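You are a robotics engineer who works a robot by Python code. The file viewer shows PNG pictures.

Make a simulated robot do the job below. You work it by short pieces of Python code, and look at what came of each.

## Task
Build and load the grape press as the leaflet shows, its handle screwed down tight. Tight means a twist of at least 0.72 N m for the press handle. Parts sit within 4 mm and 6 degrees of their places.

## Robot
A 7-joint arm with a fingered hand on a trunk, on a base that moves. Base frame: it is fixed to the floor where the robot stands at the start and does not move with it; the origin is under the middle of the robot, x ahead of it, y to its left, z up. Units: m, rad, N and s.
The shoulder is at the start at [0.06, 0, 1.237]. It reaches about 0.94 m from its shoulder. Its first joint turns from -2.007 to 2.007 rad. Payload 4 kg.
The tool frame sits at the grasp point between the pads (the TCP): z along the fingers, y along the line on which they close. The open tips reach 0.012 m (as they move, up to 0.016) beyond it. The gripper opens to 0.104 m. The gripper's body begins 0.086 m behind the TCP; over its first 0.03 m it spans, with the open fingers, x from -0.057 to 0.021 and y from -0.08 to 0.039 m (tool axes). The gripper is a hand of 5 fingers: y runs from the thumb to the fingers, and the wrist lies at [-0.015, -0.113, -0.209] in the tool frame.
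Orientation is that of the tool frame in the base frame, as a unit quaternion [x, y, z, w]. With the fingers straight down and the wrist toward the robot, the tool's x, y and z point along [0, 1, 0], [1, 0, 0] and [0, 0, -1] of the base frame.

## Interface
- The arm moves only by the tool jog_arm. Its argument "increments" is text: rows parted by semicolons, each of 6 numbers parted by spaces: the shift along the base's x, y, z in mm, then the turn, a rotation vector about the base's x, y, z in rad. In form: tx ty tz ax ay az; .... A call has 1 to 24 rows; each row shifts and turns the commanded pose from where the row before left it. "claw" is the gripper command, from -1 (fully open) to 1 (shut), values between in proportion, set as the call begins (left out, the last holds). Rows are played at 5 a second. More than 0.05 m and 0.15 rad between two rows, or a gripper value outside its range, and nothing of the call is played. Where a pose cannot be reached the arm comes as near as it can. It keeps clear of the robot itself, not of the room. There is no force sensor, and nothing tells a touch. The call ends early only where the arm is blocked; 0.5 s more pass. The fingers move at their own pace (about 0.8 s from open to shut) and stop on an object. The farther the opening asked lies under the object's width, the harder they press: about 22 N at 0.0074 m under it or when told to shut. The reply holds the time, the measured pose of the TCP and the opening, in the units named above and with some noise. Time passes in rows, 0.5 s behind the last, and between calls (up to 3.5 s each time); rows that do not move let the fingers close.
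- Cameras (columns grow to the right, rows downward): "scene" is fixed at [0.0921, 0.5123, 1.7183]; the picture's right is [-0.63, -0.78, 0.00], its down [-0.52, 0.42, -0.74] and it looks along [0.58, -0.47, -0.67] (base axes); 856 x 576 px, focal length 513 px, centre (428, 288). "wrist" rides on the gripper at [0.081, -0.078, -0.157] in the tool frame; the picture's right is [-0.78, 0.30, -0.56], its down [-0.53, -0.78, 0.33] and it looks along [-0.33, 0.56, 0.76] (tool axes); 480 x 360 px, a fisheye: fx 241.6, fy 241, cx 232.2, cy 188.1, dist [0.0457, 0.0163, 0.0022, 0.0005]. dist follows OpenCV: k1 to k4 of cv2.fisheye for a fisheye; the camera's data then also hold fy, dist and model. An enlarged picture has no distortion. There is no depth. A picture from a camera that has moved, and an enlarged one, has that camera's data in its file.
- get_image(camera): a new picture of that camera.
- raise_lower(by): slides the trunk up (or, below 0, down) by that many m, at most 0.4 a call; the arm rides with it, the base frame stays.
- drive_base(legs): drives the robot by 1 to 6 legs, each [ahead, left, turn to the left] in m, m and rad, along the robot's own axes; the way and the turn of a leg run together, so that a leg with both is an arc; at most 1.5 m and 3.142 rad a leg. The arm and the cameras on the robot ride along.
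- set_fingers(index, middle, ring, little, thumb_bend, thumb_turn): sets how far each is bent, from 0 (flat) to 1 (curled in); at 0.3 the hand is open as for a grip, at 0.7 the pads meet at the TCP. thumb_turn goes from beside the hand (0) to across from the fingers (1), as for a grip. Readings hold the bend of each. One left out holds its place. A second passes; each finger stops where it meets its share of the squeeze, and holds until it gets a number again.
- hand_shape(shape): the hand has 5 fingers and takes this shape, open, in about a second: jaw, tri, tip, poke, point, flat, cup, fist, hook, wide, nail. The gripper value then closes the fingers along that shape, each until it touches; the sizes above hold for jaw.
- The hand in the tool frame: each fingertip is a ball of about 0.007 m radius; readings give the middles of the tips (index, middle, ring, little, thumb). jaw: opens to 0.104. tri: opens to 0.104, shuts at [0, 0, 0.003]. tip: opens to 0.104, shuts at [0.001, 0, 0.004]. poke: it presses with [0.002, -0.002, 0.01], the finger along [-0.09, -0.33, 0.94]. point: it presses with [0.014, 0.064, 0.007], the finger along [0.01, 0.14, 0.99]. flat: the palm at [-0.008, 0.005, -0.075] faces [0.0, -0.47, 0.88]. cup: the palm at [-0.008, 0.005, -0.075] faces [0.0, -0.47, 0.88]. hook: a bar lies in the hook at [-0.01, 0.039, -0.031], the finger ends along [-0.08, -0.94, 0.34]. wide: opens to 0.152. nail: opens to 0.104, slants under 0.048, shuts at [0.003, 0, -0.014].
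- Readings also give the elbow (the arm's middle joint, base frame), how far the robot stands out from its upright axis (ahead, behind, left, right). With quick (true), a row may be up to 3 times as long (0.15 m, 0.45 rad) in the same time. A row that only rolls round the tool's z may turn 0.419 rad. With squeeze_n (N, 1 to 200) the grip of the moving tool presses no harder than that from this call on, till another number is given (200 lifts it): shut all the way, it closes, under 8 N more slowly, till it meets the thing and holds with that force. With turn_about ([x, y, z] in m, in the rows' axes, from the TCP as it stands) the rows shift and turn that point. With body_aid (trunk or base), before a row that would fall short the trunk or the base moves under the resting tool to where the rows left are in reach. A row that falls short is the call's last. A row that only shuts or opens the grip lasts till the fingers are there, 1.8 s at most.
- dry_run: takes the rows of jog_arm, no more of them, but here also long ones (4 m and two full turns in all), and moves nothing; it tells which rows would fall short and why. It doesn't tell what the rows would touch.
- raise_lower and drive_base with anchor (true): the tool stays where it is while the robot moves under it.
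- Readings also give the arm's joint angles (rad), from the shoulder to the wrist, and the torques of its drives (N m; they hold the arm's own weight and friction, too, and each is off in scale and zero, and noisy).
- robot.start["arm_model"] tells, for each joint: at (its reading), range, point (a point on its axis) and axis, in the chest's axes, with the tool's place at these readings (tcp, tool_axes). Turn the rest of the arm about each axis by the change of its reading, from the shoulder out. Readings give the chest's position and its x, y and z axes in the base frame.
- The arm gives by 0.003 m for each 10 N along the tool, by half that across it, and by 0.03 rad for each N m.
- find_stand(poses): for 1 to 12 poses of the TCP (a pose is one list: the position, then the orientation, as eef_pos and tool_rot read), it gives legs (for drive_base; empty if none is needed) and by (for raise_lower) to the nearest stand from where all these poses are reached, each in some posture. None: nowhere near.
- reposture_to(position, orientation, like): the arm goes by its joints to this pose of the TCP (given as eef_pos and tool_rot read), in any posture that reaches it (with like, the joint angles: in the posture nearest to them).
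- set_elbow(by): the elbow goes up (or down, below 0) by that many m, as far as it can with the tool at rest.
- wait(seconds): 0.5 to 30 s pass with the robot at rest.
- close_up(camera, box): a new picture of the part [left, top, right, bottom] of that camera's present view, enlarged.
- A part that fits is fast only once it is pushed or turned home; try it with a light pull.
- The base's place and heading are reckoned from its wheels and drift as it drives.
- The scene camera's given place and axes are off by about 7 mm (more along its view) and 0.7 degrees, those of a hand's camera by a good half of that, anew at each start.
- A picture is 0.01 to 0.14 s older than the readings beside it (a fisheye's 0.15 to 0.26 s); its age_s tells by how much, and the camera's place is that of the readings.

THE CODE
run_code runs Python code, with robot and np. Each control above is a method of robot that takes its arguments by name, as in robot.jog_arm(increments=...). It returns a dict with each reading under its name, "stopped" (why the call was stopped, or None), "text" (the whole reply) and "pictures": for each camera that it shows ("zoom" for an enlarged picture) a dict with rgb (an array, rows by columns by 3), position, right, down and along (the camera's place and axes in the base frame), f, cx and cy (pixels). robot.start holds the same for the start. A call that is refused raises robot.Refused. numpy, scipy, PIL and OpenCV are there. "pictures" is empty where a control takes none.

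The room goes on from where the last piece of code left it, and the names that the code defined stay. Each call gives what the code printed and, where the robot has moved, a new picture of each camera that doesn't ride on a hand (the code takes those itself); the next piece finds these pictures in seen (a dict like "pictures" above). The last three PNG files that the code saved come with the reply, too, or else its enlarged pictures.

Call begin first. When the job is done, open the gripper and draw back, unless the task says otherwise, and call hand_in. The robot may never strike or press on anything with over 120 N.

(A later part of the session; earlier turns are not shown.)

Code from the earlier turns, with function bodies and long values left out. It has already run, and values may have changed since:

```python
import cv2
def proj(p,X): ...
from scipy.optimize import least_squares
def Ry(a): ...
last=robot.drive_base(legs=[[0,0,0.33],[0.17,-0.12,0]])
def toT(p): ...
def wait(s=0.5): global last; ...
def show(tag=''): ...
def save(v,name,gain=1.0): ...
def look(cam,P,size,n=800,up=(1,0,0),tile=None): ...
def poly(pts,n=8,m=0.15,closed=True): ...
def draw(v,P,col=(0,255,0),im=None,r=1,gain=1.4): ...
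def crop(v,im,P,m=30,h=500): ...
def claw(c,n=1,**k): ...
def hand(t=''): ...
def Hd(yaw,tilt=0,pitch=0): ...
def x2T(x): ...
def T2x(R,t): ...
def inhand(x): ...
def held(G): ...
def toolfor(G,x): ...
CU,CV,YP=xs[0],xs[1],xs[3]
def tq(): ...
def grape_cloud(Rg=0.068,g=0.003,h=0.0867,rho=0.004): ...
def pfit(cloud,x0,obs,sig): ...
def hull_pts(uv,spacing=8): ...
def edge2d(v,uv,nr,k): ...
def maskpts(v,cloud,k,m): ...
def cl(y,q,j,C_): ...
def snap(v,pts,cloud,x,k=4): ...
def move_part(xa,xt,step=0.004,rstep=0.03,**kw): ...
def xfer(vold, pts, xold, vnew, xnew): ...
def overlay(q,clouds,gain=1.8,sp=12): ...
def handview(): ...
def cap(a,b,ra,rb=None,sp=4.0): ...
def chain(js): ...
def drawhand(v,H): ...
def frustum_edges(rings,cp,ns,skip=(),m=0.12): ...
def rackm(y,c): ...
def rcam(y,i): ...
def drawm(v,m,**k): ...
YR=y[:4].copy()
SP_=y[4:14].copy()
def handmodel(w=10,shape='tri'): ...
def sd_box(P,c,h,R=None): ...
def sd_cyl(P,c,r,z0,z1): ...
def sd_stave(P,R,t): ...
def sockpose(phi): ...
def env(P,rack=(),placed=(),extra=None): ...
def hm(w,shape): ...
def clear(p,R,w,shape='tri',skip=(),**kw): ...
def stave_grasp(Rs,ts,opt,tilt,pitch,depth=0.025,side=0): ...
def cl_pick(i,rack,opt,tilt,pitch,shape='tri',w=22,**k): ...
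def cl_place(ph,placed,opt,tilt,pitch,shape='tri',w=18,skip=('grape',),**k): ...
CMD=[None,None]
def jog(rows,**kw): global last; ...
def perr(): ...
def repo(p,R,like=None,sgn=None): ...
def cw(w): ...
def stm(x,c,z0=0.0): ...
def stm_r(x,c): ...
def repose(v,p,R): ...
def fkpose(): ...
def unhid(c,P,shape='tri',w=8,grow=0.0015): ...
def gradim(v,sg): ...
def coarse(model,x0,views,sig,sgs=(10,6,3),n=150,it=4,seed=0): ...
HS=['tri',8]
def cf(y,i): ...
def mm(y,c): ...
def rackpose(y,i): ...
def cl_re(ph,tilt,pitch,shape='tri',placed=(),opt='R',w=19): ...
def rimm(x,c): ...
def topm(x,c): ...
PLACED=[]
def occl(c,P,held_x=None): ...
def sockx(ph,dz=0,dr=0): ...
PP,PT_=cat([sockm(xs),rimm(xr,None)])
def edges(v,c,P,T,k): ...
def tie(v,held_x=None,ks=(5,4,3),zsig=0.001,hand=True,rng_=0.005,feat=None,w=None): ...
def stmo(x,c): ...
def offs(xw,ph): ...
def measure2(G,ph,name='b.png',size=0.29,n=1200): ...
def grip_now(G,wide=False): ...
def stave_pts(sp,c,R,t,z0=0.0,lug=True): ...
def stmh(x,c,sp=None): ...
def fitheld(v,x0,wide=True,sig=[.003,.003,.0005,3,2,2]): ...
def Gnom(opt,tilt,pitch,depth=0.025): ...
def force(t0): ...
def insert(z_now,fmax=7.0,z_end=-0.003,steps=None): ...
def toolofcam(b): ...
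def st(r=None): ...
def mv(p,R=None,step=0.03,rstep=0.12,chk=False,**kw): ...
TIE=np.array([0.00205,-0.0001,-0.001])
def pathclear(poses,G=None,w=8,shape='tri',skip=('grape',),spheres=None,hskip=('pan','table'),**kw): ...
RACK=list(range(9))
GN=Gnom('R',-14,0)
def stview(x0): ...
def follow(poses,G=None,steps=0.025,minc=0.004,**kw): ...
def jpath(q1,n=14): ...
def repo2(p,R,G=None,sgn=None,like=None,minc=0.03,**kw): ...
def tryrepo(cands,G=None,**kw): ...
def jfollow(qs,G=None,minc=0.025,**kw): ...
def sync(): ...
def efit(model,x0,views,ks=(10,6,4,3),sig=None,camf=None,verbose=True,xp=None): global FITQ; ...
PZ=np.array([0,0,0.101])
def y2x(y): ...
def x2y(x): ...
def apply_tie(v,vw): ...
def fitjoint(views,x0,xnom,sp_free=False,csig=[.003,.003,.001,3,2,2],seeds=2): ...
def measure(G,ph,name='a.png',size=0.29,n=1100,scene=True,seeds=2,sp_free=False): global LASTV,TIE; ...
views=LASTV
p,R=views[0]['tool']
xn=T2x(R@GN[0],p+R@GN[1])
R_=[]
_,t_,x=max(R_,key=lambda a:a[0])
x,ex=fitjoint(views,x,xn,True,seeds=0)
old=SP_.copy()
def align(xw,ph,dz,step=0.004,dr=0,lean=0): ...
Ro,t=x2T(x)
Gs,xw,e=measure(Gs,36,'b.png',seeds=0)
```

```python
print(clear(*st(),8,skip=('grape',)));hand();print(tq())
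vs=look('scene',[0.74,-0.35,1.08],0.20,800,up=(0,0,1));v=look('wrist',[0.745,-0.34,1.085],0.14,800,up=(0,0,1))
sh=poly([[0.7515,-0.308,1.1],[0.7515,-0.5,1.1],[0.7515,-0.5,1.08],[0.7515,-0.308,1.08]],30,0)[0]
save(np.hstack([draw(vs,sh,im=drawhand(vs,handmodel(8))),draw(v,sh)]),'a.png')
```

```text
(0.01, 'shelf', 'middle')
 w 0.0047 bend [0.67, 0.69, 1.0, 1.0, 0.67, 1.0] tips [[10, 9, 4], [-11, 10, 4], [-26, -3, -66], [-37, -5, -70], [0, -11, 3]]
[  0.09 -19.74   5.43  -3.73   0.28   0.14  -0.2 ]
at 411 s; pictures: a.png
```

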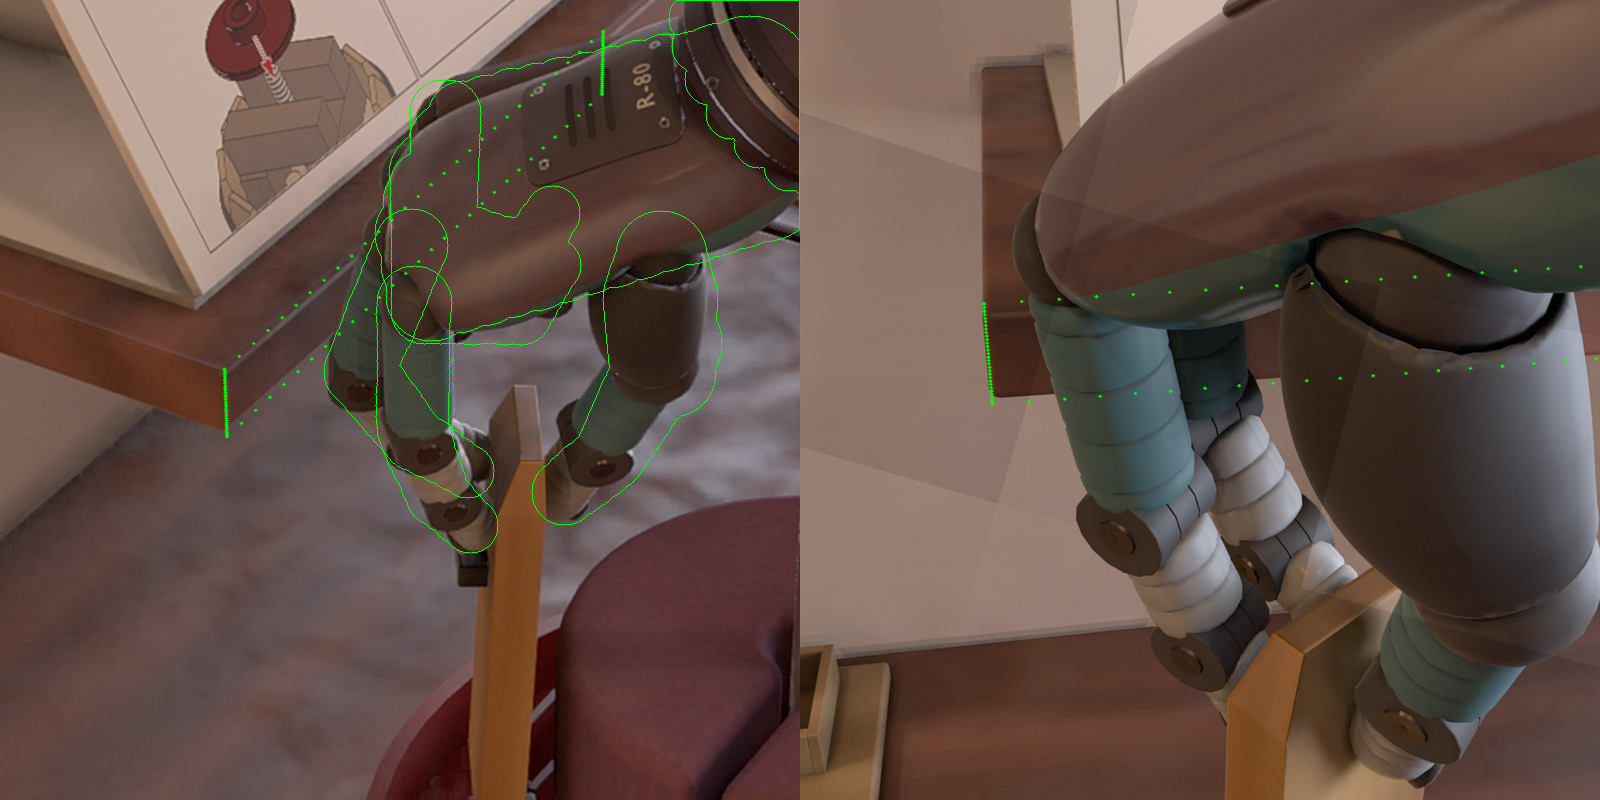

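```python
def quick(G):
    x0=held(G);v=stview(x0);v['uh']=v['oc']=None;xn=held(GN)
    x,_=fitjoint([v],x0,x0,seeds=1,csig=[.002,.002,.0003,1.5,1,1]);return inhand(x)
def watch(n,dt,G):
    for i in range(n):
        wait(dt);G=quick(G);print(last['time'],(G[1]*1000).round(1),((G[1]+G[0]@PZ)*1000).round(1),FITQ,last['gripper_width'],last['bend'][:2],last['bend'][4])
    return G
G=watch(6,0.7,Gs)
```

```text
411.9 [ 24.1  -3.1 100.2] [ 1.6 -1.6  1.8] (0.46, 0.78, 106) 0.0047 [0.68, 0.69] 0.67
412.6 [24.7 -4.  99.7] [ 1.8 -1.9  1.3] (0.43, 0.74, 105) 0.0045 [0.68, 0.69] 0.67
413.3 [24.8 -4.2 99.1] [ 1.9 -2.2  0.7] (0.39, 0.81, 101) 0.0045 [0.68, 0.69] 0.67
414.0 [24.9 -4.2 98.5] [ 2.  -2.5  0.1] (0.46, 0.92, 98) 0.0045 [0.68, 0.69] 0.67
414.7 [25.  -4.3 98.2] [ 2.2 -2.7 -0.2] (0.42, 0.9, 98) 0.0045 [0.68, 0.69] 0.67
415.4 [ 29.  -10.2  97.4] [ 1.7 -4.1  0.3] (0.28, 0.94, 87) 0.0024 [0.7, 0.67] 0.67
at 415 s; pictures: scene, 1628_zoom.png, 1629_zoom.png, 1630_zoom.png
```

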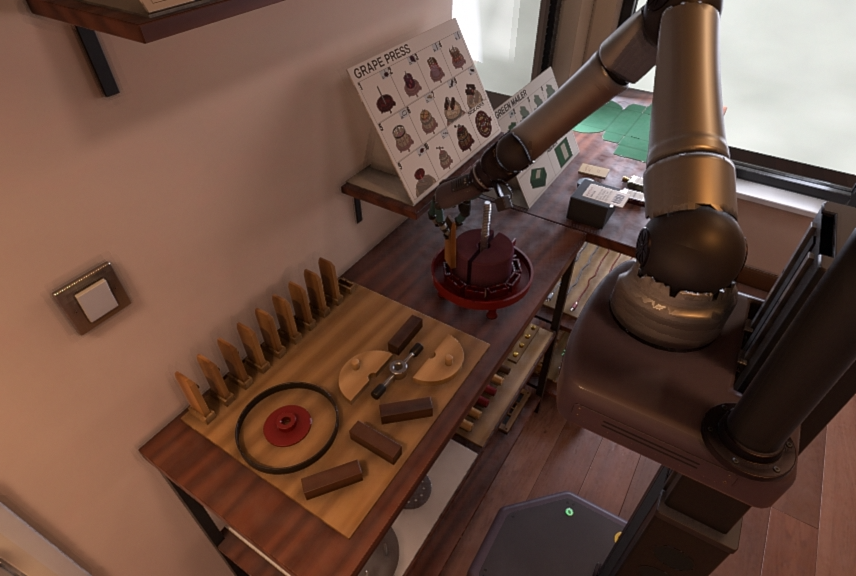

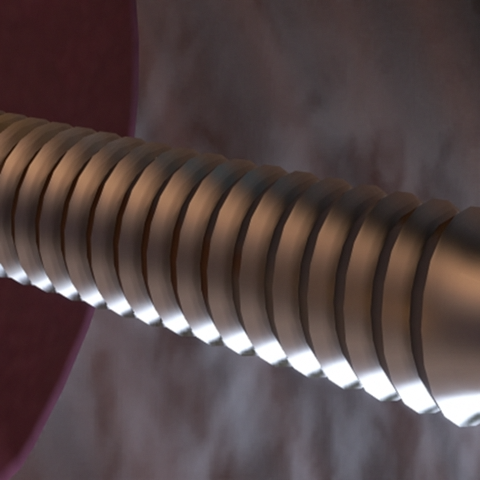

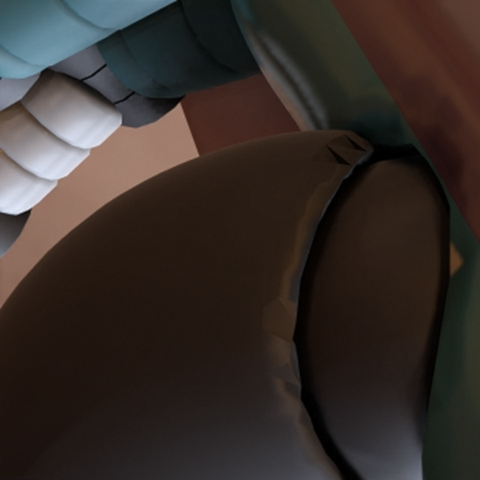

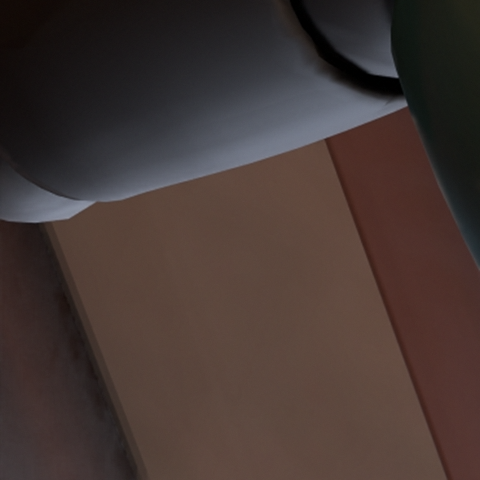

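```python
def footpix():
    b=toT(robot.get_image(camera='wrist')['pictures']['wrist']);return b
def watch2(n,dt):
    x0=held(Gs);b=footpix();u,w=proj(b,x0[:3])[0];box=[int(u-35),int(w-35),int(u+35),int(w+35)];ref=None;out=[]
    for i in range(n):
        wait(dt);z=robot.close_up(camera='wrist',box=box)['pictures']['zoom']['rgb'];a=z.astype('f4');m=((a[...,1]-a[...,2])/(a.sum(2)+1)>0.08)&(a[...,1]/(a[...,0]+1)>0.5)
        m=cv2.morphologyEx(m.astype('u1'),cv2.MORPH_OPEN,np.ones((7,7)));yy,xx=np.nonzero(m)
        print(last['time'],len(xx),xx.mean().round(1),yy.mean().round(1),last['gripper_width'],last['bend'][:2],last['bend'][4]);out.append(cv2.resize(z,(200,200)))
    save(np.hstack(out[:8]),'a.png',1.4)
claw(1,2,squeeze_n=9);hand()
watch2(14,0.8)
```

```text
w 0.0061 bend [0.67, 0.69, 1.0, 1.0, 0.67, 1.0] tips [[8, 8, 4], [-8, 8, 3], [-26, -3, -66], [-37, -5, -70], [3, -13, 3]]
417.2 19828 398.6 157.5 0.0062 [0.68, 0.68] 0.66
418.0 16181 411.5 163.7 0.0053 [0.68, 0.68] 0.67
418.8 15253 414.0 173.4 0.0056 [0.68, 0.68] 0.66
419.6 15239 414.3 173.6 0.0056 [0.68, 0.68] 0.66
420.4 15258 416.2 183.1 0.0048 [0.67, 0.67] 0.67
421.2 13877 419.2 180.7 0.0048 [0.67, 0.67] 0.67
422.0 14548 418.6 182.3 0.0048 [0.67, 0.67] 0.67
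422.8 14513 418.5 181.7 0.0048 [0.67, 0.67] 0.67
423.6 14475 418.7 182.3 0.0048 [0.67, 0.67] 0.67
424.4 15482 418.1 181.5 0.0048 [0.67, 0.67] 0.67
425.2 15061 417.8 182.4 0.0046 [0.67, 0.67] 0.68
426.0 15223 416.7 177.3 0.0041 [0.67, 0.67] 0.68
426.8 14470 418.5 176.1 0.0041 [0.67, 0.67] 0.68
427.6 14651 418.0 176.3 0.0037 [0.67, 0.67] 0.68
at 428 s; pictures: scene, a.png
```

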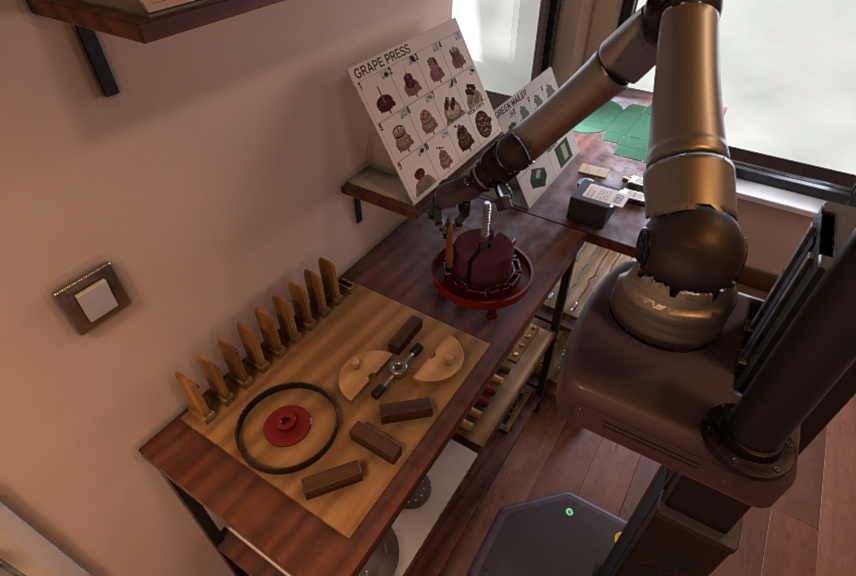

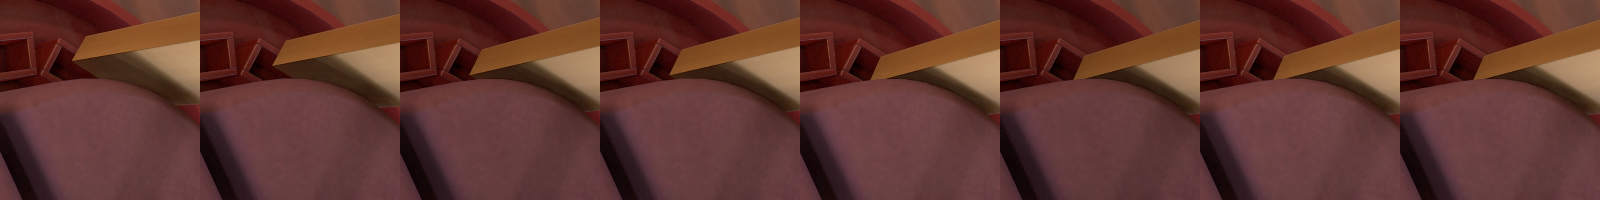

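```python
def push(z,fmax=5.0,z_end=-0.005):
    t0=tq();log=[];F=np.zeros(3)
    while z>z_end+1e-6:
        d=0.003 if z>0.0035 else 0.002
        mv(CMD[0]+[0,0,-d],step=0.003);z-=d;F=force(t0);log.append((round(z*1000),round(float(F[2]),1)))
        if F[2]>fmax:break
    print('push',log,F.round(1));return z,F
def seat(ph,scene=True,tries=5,zh=0.031):
    global Gs
    for k in range(tries):
        wait();Gs,xw,e=measure(Gs,ph,scene=scene,seeds=2 if k==0 else 1)
        if FITQ[1]<0.6:print('poor fit');return False
        if np.abs(e[:2]).max()>3.0 or np.abs(e[3:]).max()>2.0 or e[2]>45:
            align(xw,ph,zh);continue
        align(xw,ph,0.023,step=0.005)
        z,F=push(0.023)
        if z<0.004:return True
        print('held up at',z);mv(CMD[0]+[0,0,zh-z],step=0.005)
    return False
print(seat(36));hand()
Gs,xw,e=measure(Gs,36,'b.png',seeds=1)
```

```text
tie [ 1.59  0.35 -0.31] 0.07 0.35 0.97 260 score 1.83
held fit 0.67 0.83 260 dG [ 0.6 -5.6  0.5] ex [ 0.05 -0.36] off (r,t,z, rot) [-2.52 -3.16 35.54 -2.05  0.86  1.67] perr [-0.61 -1.91 -1.46]
tie [-0.24 -0.21 -1.17] 0.0 0.32 0.98 252 score 1.80
held fit 0.68 0.82 277 dG [-0.2  0.1  0.1] ex [ 0.1  -0.44] off (r,t,z, rot) [-0.04  0.47 31.3   0.02  0.12  0.22] perr [ 0.99 -0.78 -0.28]
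push [(20, -0.1), (17, -0.0), (14, -0.5), (11, -1.2), (8, -0.9), (5, -0.2), (2, -2.1), (0, -0.0), (-2, 3.0), (-4, 5.0)] [ 1.5 -0.4  5. ]
True
 w 0.005 bend [0.67, 0.67, 1.0, 1.0, 0.67, 1.0] tips [[9, 9, 4], [-9, 11, 4], [-26, -3, -66], [-37, -5, -70], [0, -12, 3]]
tie [ 1.59  1.1  -2.12] 0.09 0.37 0.96 231 score 1.83
held fit 0.51 0.82 217 dG [-0.4 -0.3 -0.5] ex [-0.31 -0.21] off (r,t,z, rot) [-0.16  0.17 -0.61  0.06  0.59 -0.47] perr [-0.62 -1.62  3.54]
at 436 s; pictures: scene, a.png, b.png
```

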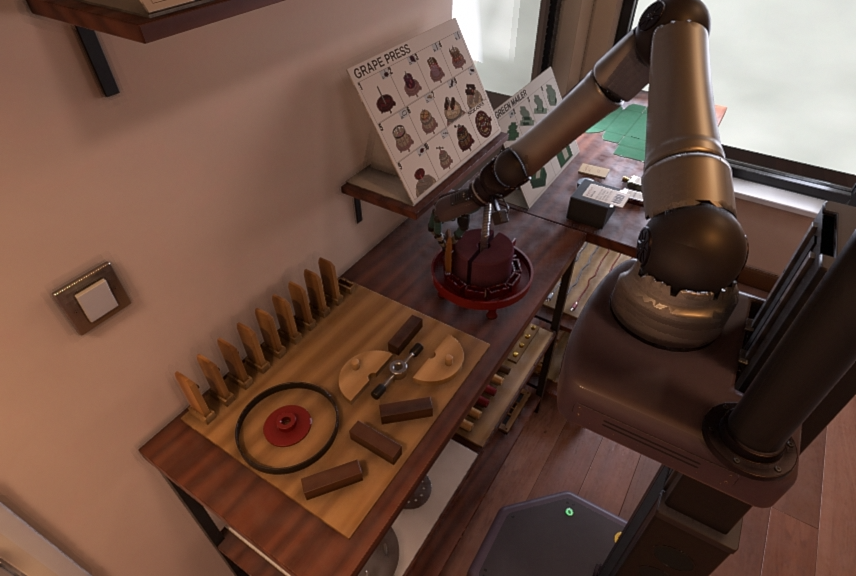

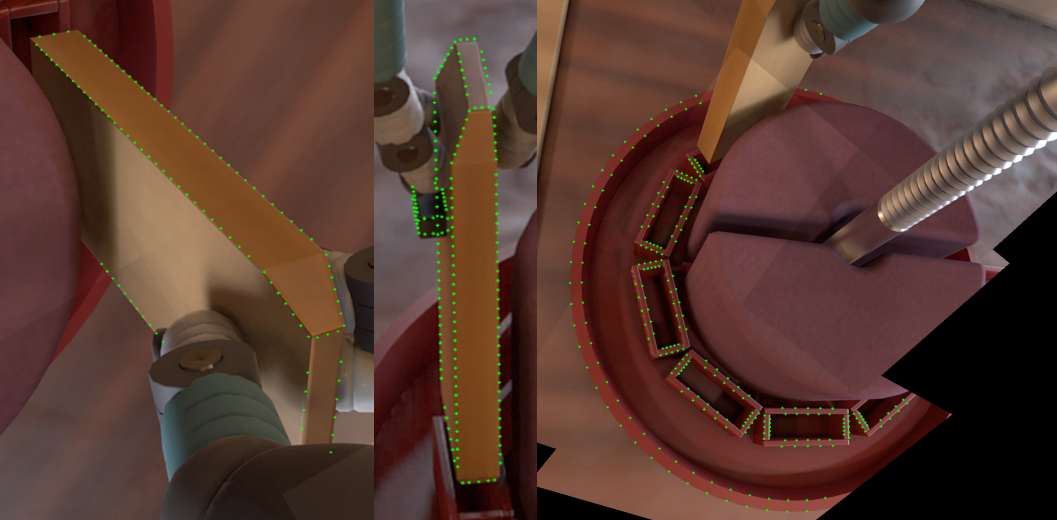

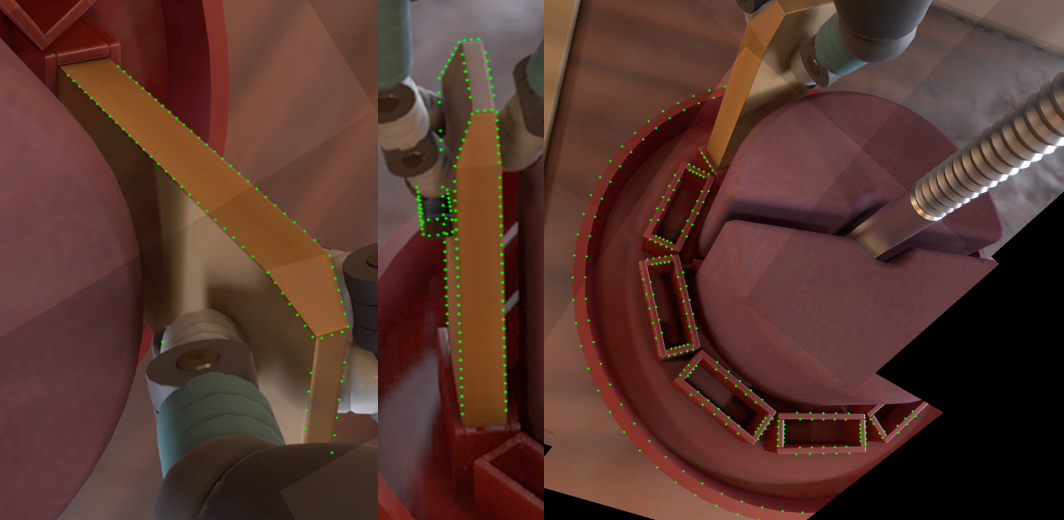

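```python
def release(ph,w=0.018,inward=0.008,up=0.12):
    mv(CMD[0]+[0,0,0.002]);claw(cw(w),3)
    Rk,_=sockpose(ph);a=(CMD[0]+[0,0,0.02],CMD[1]);b=(CMD[0]+[0,0,0.038]-Rk[:,0]*inward*0.25,CMD[1]);c=(CMD[0]+[0,0,up]-Rk[:,0]*inward*2,CMD[1])
    follow([a,b,c],None,steps=[0.006,0.008,0.02],minc=0.002,w=int(w*1000),shape=HS[0]);PLACED.append(ph)
release(36);hand()
follow([(np.array([0.64,-0.28,1.22]),CMD[1])],None,w=18);wait()
vs=look('scene',[CU,CV,0.98],0.28,800,up=(0,0,1));v=look('wrist',[CU+0.02,CV,0.98],0.28,800);tie(v)
save(np.hstack([drawm(q,stave_pts(SP_,q,*sockpose(36),z0=0.022)) for q in(v,vs)]),'a.png')
for t,pt_ in((22,-8),(24,0),(24,-8),(0,0),(-8,0),(-14,0)):print(t,pt_,cl_place(72,[36],'R',t,pt_))
for shp in('tri','tip'):
  for t in(-14,0,16,24,30):print(shp,t,[(pt_,cl_place(0,[36,72],'R',t,pt_,shp)) for pt_ in(-8,-12,-16)])
```

```text
clear (0.005, 'shelf', 'middle', 1, np.float64(0.33))
 w 0.0181 bend [0.63, 0.63, 0.95, 0.96, 0.63, 1.0] tips [[9, 17, 4], [-9, 16, 4], [-25, -6, -55], [-36, -8, -62], [0, -16, 3]]
clear (0.0373, 'spindle', 'thumb', 0, np.float64(0.0))
tie [ 0.48  1.27 -0.43] -0.05 0.23 0.97 282 score 1.85
22 -8 (-0.0076, 'st36', 'rest')
24 0 (-0.0024, 'st36', 'rest')
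24 -8 (-0.007, 'st36', 'rest')
0 0 (0.0084, 'st36', 'rest')
-8 0 (0.0114, 'spindle', 'flange')
-14 0 (0.0127, 'spindle', 'flange')
tri -14 [(-8, (-0.0092, 'shelf', 'middle')), (-12, (-0.0075, 'spindle', 'palm')), (-16, (-0.0135, 'spindle', 'palm'))]
tri 0 [(-8, (-0.0091, 'shelf', 'middle')), (-12, (-0.0096, 'spindle', 'palm')), (-16, (-0.0151, 'spindle', 'palm'))]
tri 16 [(-8, (-0.0074, 'shelf', 'middle')), (-12, (-0.0059, 'shelf', 'middle')), (-16, (-0.0029, 'shelf', 'middle'))]
tri 24 [(-8, (-0.0057, 'shelf', 'middle')), (-12, (-0.004, 'shelf', 'middle')), (-16, (-0.0024, 'shelf', 'middle'))]
tri 30 [(-8, (-0.0046, 'shelf', 'middle')), (-12, (-0.0025, 'shelf', 'middle')), (-16, (-0.0007, 'shelf', 'middle'))]
tip -14 [(-8, (0.0005, 'spindle', 'palm')), (-12, (-0.0075, 'spindle', 'palm')), (-16, (-0.0135, 'spindle', 'palm'))]
tip 0 [(-8, (-0.0017, 'spindle', 'palm')), (-12, (-0.0096, 'spindle', 'palm')), (-16, (-0.0151, 'spindle', 'palm'))]
tip 16 [(-8, (0.0033, 'shelf', 'index')), (-12, (0.0058, 'spindle', 'palm')), (-16, (0.0029, 'spindle', 'palm'))]
tip 24 [(-8, (0.0035, 'shelf', 'index')), (-12, (0.0052, 'leaflet', 'index')), (-16, (0.008, 'leaflet', 'index'))]
tip 30 [(-8, (0.0038, 'shelf', 'index')), (-12, (0.0063, 'shelf', 'index')), (-16, (0.0076, 'leaflet', 'index'))]
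at 445 s; pictures: scene, a.png
```

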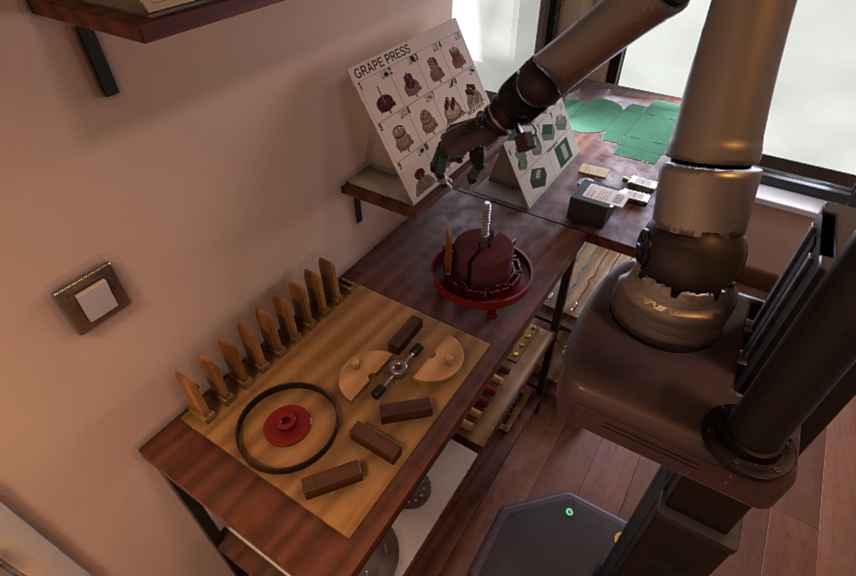

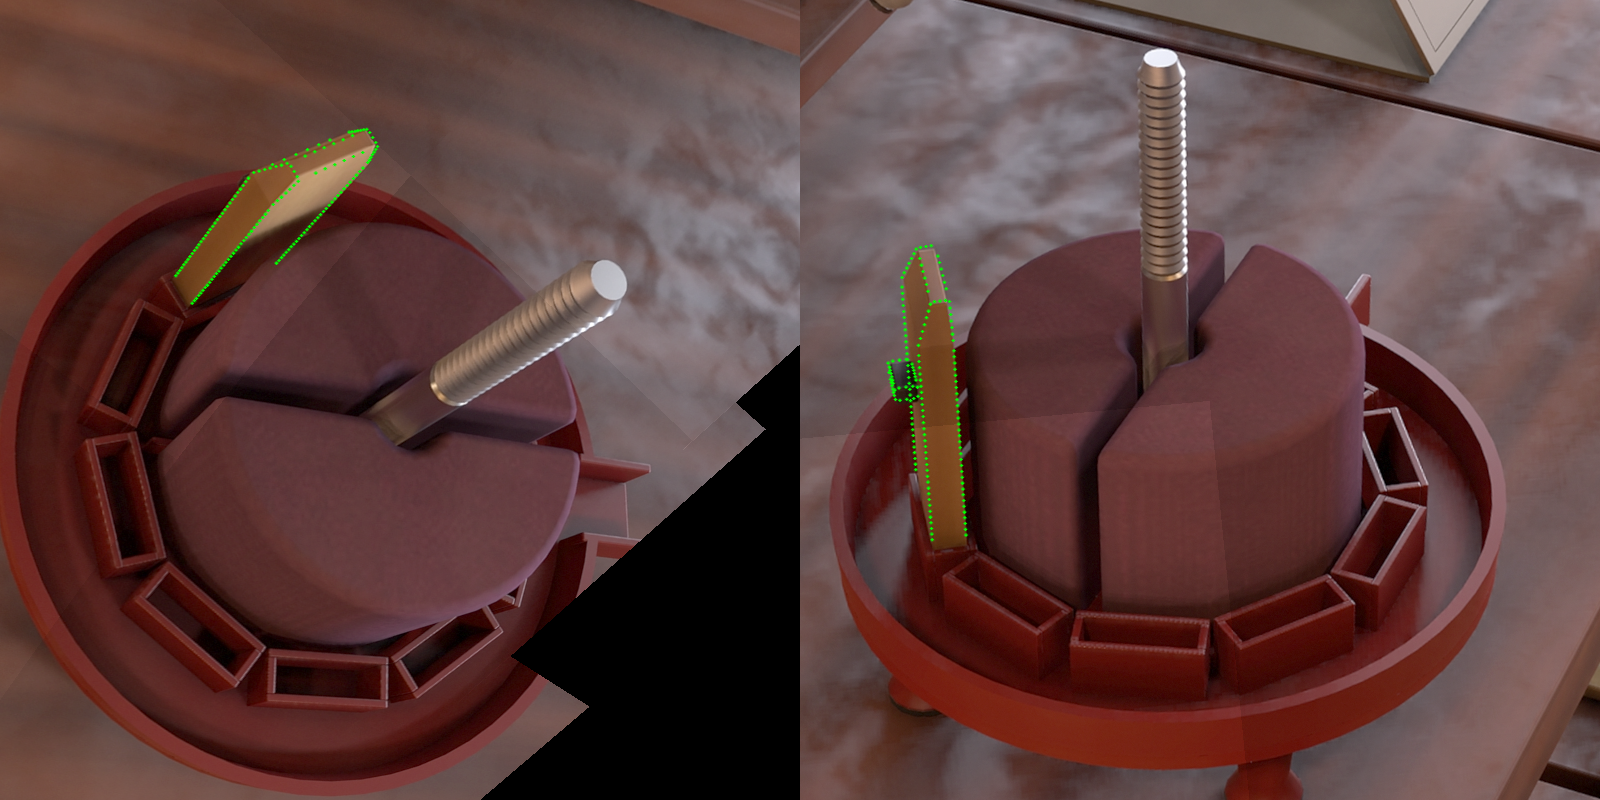

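```python
def pick(i,opt,tilt,pitch=0,sq=9,w=0.021,shift=0.0):
    global GN,Gs
    Rs,ts=rackpose(YR,i);pg,Rh=stave_grasp(Rs,ts,opt,tilt,pitch);GN=Gnom(opt,tilt,pitch)
    claw(cw(w),2)
    follow([(pg+[-0.06,0,0.085],Rh),(pg+[0,0,0.045],Rh)],None,steps=[0.03,0.015],w=int(w*1000),shape=HS[0]);wait()
    # locate the stave in this posture
    v=look('wrist',ts+[0,0,0.09],0.16,750,up=(1,0,0));x0=T2x(Rs,ts)
    def m(x,c):
        P,T,ww=stave_pts(SP_,c,*x2T(x),z0=0.02)
        if c.get('uh') is None:c['uh']=unhid(c,P,HS[0],int(w*1000),grow=-0.001)
        return P,T,ww*c['uh']
    xa=coarse(m,x0,[v],[.0015,.0015,.0003,.5,.1,.1],sgs=(6,3));xa=efit(m,xa,[v],ks=(6,4,3),sig=[.002,.002,.0002,.5,.2,.2],xp=x0,verbose=False)
    d=(x2y(xa)-x2y(x0))[:3];print('stave',i,'off',(d*1000).round(1),FITQ,'perr',perr()[:3])
    save(drawm(v,m(xa,v)),'c.png')
    if np.abs(d).max()>0.004 or FITQ[1]<0.55:raise Exception('check the stave')
    e=perr()[:3]/1000;pg=pg+np.r_[0.5*(d[:2]-e[:2]),0]+Rh[:,1]*shift
    mv(pg,Rh,step=0.008);t0=tq();claw(1,3,squeeze_n=sq);wait(0.5);hand();RACK.remove(i);t0=tq()
    for dz in(0.006,0.012):
        mv(CMD[0]+[0,0,dz],step=0.003);F=force(t0)
        if F[2]<-8:raise Exception('stuck %s'%F)
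    mv(CMD[0]+[0,0,0.016],step=0.005);mv(CMD[0]+[-0.07,0,0.02],step=0.012);Gs=GN;hand()
HS[0]='tri'
repo2(np.array([0.70,-0.15,1.20]),Hd(-90.5,26),None,sgn=-1,w=18)
pick(8,'R',26)
pt,Rt=toolfor(Gs,sockx(-72,0.085))
follow([(np.array([0.70,-0.18,1.25]),Hd(-80,26)),(np.array([pt[0]-0.02,-0.33,1.25]),Rt),(np.array([pt[0],pt[1],1.24]),Rt),(pt,Rt)],Gs,minc=0.003);wait();show()
Gs,xw,e=measure(Gs,-72)
```

```text
repo clear (0.0738, 'leaflet', 'middle', 5, np.float64(1.0)) [-0.2126  0.4458 -0.      2.005   1.9958 -0.8201 -0.3036]
repo p [ 0.6998 -0.1504  1.2001] w 0.0181 q [-0.173  0.443  0.045  2.007  1.984 -0.836 -0.298]
clear (0.0133, 'rack8', 'middle', 1, np.float64(1.0))
stave 8 off [-0.9 -1.5  0.1] (0.51, 0.91, 76) perr [ 0.52 -0.57  0.23]
 w 0.008 bend [0.66, 0.66, 1.0, 1.0, 0.68, 1.0] tips [[8, 12, 3], [-9, 12, 5], [-25, -6, -65], [-37, -6, -70], [1, -11, 3]]
 w 0.0096 bend [0.68, 0.67, 1.0, 1.0, 0.67, 1.0] tips [[8, 11, 3], [-9, 11, 5], [-24, -4, -65], [-37, -5, -72], [1, -11, 3]]
clear (0.006, 'grape', 'part', 3, np.float64(1.0))
mv err [ 3.24  0.18  3.27 -0.07 -0.27  0.2 ]
 p [ 0.6566 -0.4853  1.0999] w 0.0077 q [ 0.433  0.824 -0.454  1.883  2.478  0.393 -1.604]
tie [ 2.04 -0.72 -0.39] -0.0 0.31 0.95 162 score 1.79
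held fit 0.62 0.84 229 dG [-1.1 -1.1 -0.1] ex [-0.36 -0.25] off (r,t,z, rot) [-0.89  1.3  84.91 -0.36  1.02  4.43] perr [-0.05  1.19  0.72]
at 472 s; pictures: scene, c.png, a.png
```

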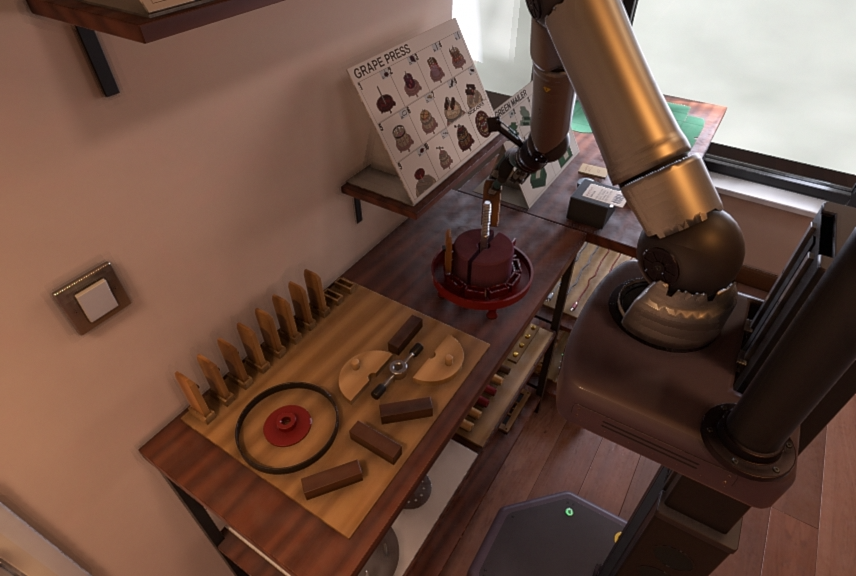

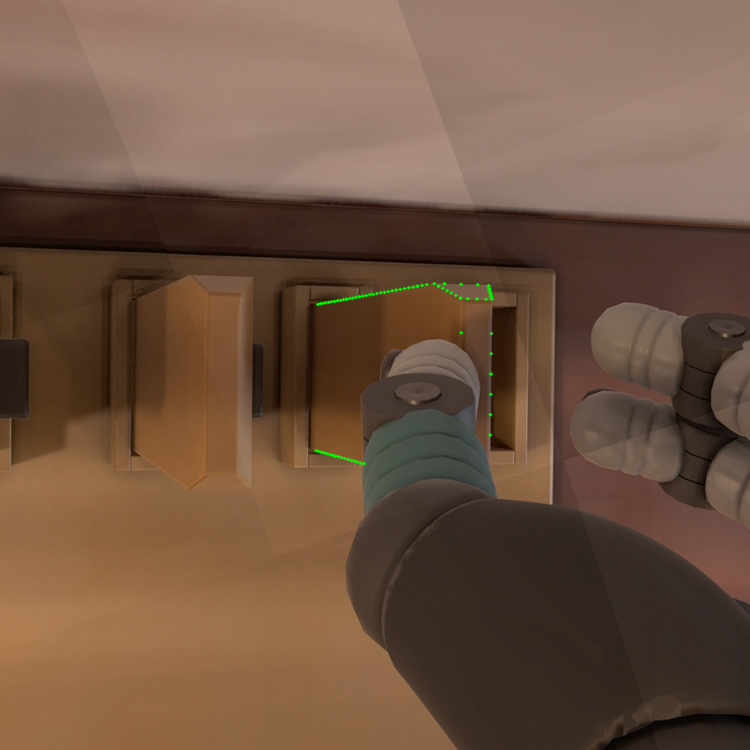

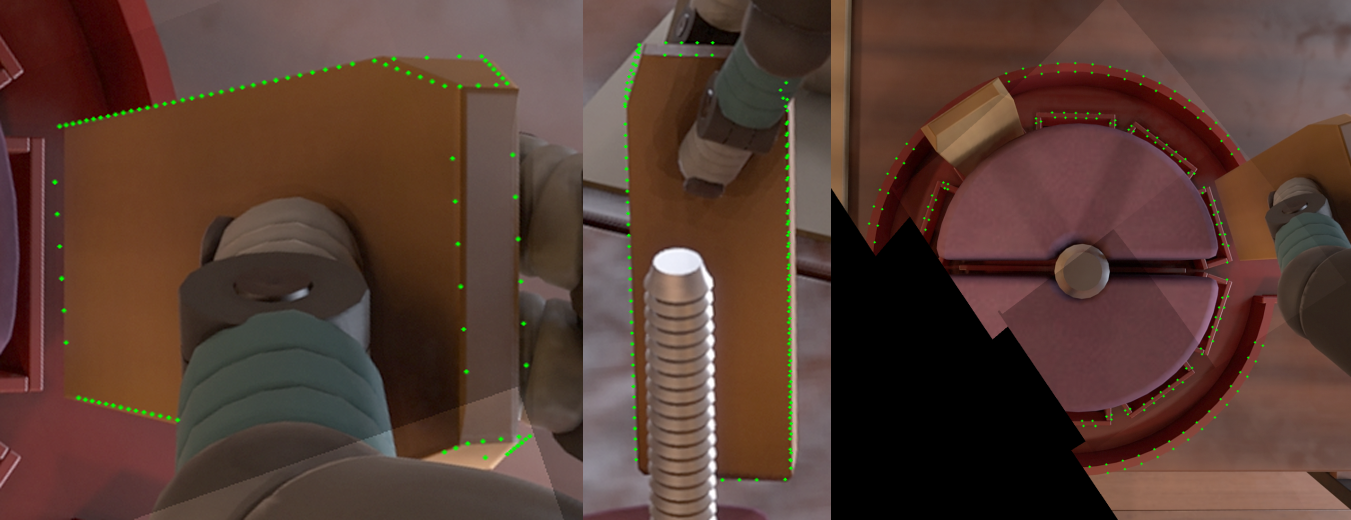

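```python
def frustum_edges(rings,cp,ns,skip=(),m=0.12,kk=(4,18)):
    Vx=np.array([[[x0,-h,z],[x1,-h,z],[x1,h,z],[x0,h,z]] for x0,x1,h,z in rings]);n=len(rings)
    if n==2:kk=(3,4)
    A=Vx[:-1];B=np.roll(Vx,-1,1)[:-1];Cc=Vx[1:]
    N=np.cross(B-A,Cc-A);N/=np.linalg.norm(N,axis=2)[...,None];fr=((cp-A)*N).sum(2)>0
    top=cp[2]>rings[-1][3];bot=cp[2]<rings[0][3];a=[];b=[];s=[];vis=[]
    for i in range(n-1):
        for j in range(4):
            k=ns[i];a.append(np.tile(Vx[i,j],(k,1)));b.append(np.tile(Vx[i+1,j],(k,1)));s.append(np.linspace(m,1-m,k));vis+=[fr[i,j]|fr[i,j-1]]*k
    for i in range(n):
        for j in range(4):
            k=kk[j%2];lo=fr[i-1,j] if i else bot;hi=fr[i,j] if i<n-1 else top
            ok=(lo|hi)&(i not in skip)
            if 0<i<n-1 and lo and hi:ok=False
            a.append(np.tile(Vx[i,j],(k,1)));b.append(np.tile(Vx[i,(j+1)%4],(k,1)));s.append(np.linspace(.1,.9,k));vis+=[ok]*k
    a=np.vstack(a);b=np.vstack(b);s=np.concatenate(s)[:,None];d=b-a
    return a+d*s,d/np.linalg.norm(d,axis=1)[:,None],np.array(vis,float)
_fj=fitjoint
def fitjoint(views,x0,xnom,sp_free=False,csig=[.003,.003,.0007,3,2,2],seeds=2):
    x,ex=_fj(views[:1],x0,xnom,False,csig,seeds)
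    if len(views)==1:return x,ex
    q1=FITQ;x2,ex=_fj(views,x,xnom,sp_free,csig,0);print('  wrist only',q1,'joint-wrist',((x2-x)*[1e3,1e3,1e3,1,1,1]).round(1))
    return x2,ex
Gs,xw,e=measure(GN,-72)
```

```text
tie [ 2.04 -0.72 -0.39] -0.0 0.3 0.95 162 score 1.79
  wrist only (0.53, 0.94, 131) joint-wrist [ 0.3 -0.3 -1.3 -0.   0.1 -0.1]
held fit 0.47 0.86 297 dG [-0.9 -0.7 -0.8] ex [-0.69 -0.8 ] off (r,t,z, rot) [-0.53  1.23 85.64 -0.26  0.67  0.17] perr [-0.05  1.19  0.72]
at 472 s; pictures: a.png
```

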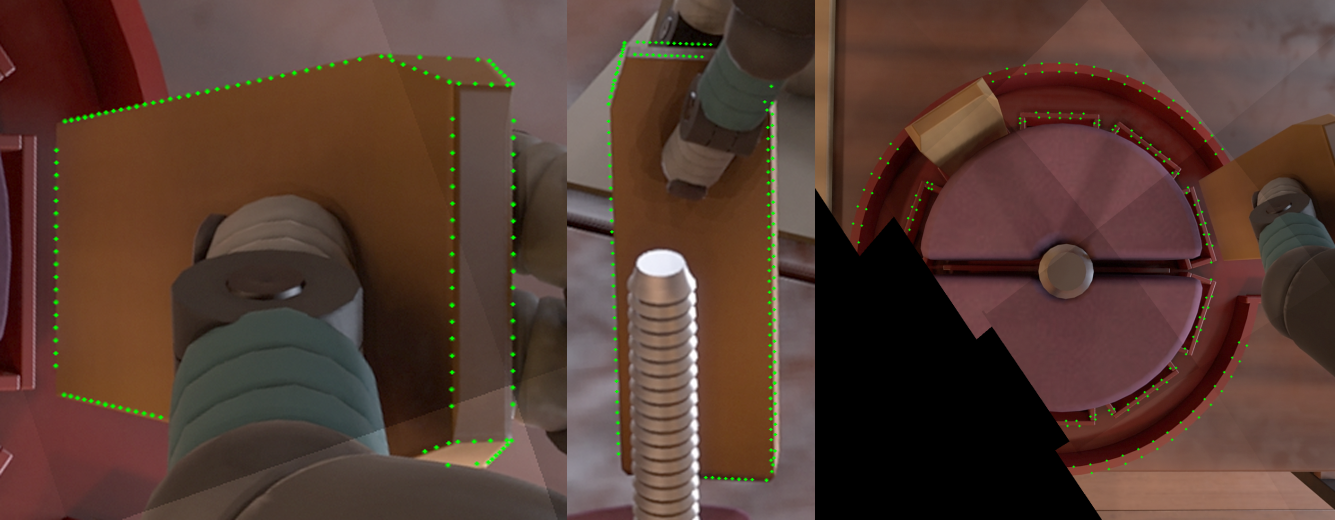

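```python
def seat_hi(ph,xw=None,zh=0.08,tries=4,scene=True,fmax=5.0):
    global Gs
    for k in range(tries):
        if xw is None:wait();Gs,xw,e=measure(Gs,ph,scene=scene)
        e=offs(xw,ph)
        if FITQ[1]<0.6:print('poor fit');return False
        if np.abs(e[:2]).max()>4.0 or np.abs(e[3:]).max()>2.5:
            align(xw,ph,zh);xw=None;continue
        align(xw,ph,0.024,step=0.008);xw=None
        z,F=push(0.024,fmax)
        if z<0.004:return True
        print('held up at',z);mv(CMD[0]+[0,0,zh-z],step=0.008)
    return False
def regrasp(tilt,ph=-72):
    global GN,Gs
    mv(CMD[0]+[0,0,0.002]);claw(cw(0.021),3);mv(CMD[0]+[0,0,0.002])
    pg,Rh=stave_grasp(*sockpose(ph),'R',tilt,0);pg=pg-np.array([0.0015,-0.0005,-0.001])
    print(pathclear([tuple(CMD),(pg,Rh)],None,w=21))
    mv(pg,Rh,rstep=0.05,chk=True);wait();show();GN=Gnom('R',tilt,0)
    vw=look('wrist',[CU,CV-0.04,0.98],0.29,900);tie(vw)
    d=(vw['tool'][0]-stave_grasp(*sockpose(ph),'R',tilt,0)[0])*1000;print('hand off',d.round(1))
    save(drawm(vw,stave_pts(SP_,vw,*sockpose(ph),z0=0.085)),'b.png')
    if np.abs(d).max()>3:raise Exception('check')
    claw(1,3,squeeze_n=9);wait();hand();t0=tq()
    for dz in(0.006,0.016):
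        mv(CMD[0]+[0,0,dz],step=0.003);F=force(t0)
        if F[2]<-8:raise Exception('stuck %s'%F)
    mv(CMD[0]+[0,0,0.06],step=0.012);Gs=GN
ok=seat_hi(-72,xw);print(ok)
if ok:regrasp(-10)
```

```text
mv err [-0.19  0.59  4.76  0.12  0.02  0.41]
mv err [-0.03  0.92  4.75  0.09 -0.12  0.4 ]
push [(21, 0.9), (18, 0.6), (15, 0.8), (12, 0.7), (9, -1.0), (6, -0.8), (3, 0.4), (1, -1.2), (-1, -0.1), (-3, 3.0), (-5, 7.6)] [-1.   0.2  7.6]
True
(0.0115, 'spindle', 'flange', 0, np.float64(0.77))
 p [ 0.6583 -0.4856  1.0157] w 0.0222 q [ 0.236  1.075 -0.454  1.58   2.398 -0.274 -1.625]
tie [ 0.93 -0.32 -1.53] 0.07 0.44 0.88 155 score 1.66
hand off [ 0.9  0.  -0.3]
 w 0.0055 bend [0.67, 0.67, 1.0, 1.0, 0.67, 1.0] tips [[9, 10, 4], [-8, 10, 4], [-25, -6, -64], [-37, -6, -70], [0, -12, 3]]
at 492 s; pictures: scene, b.png
```

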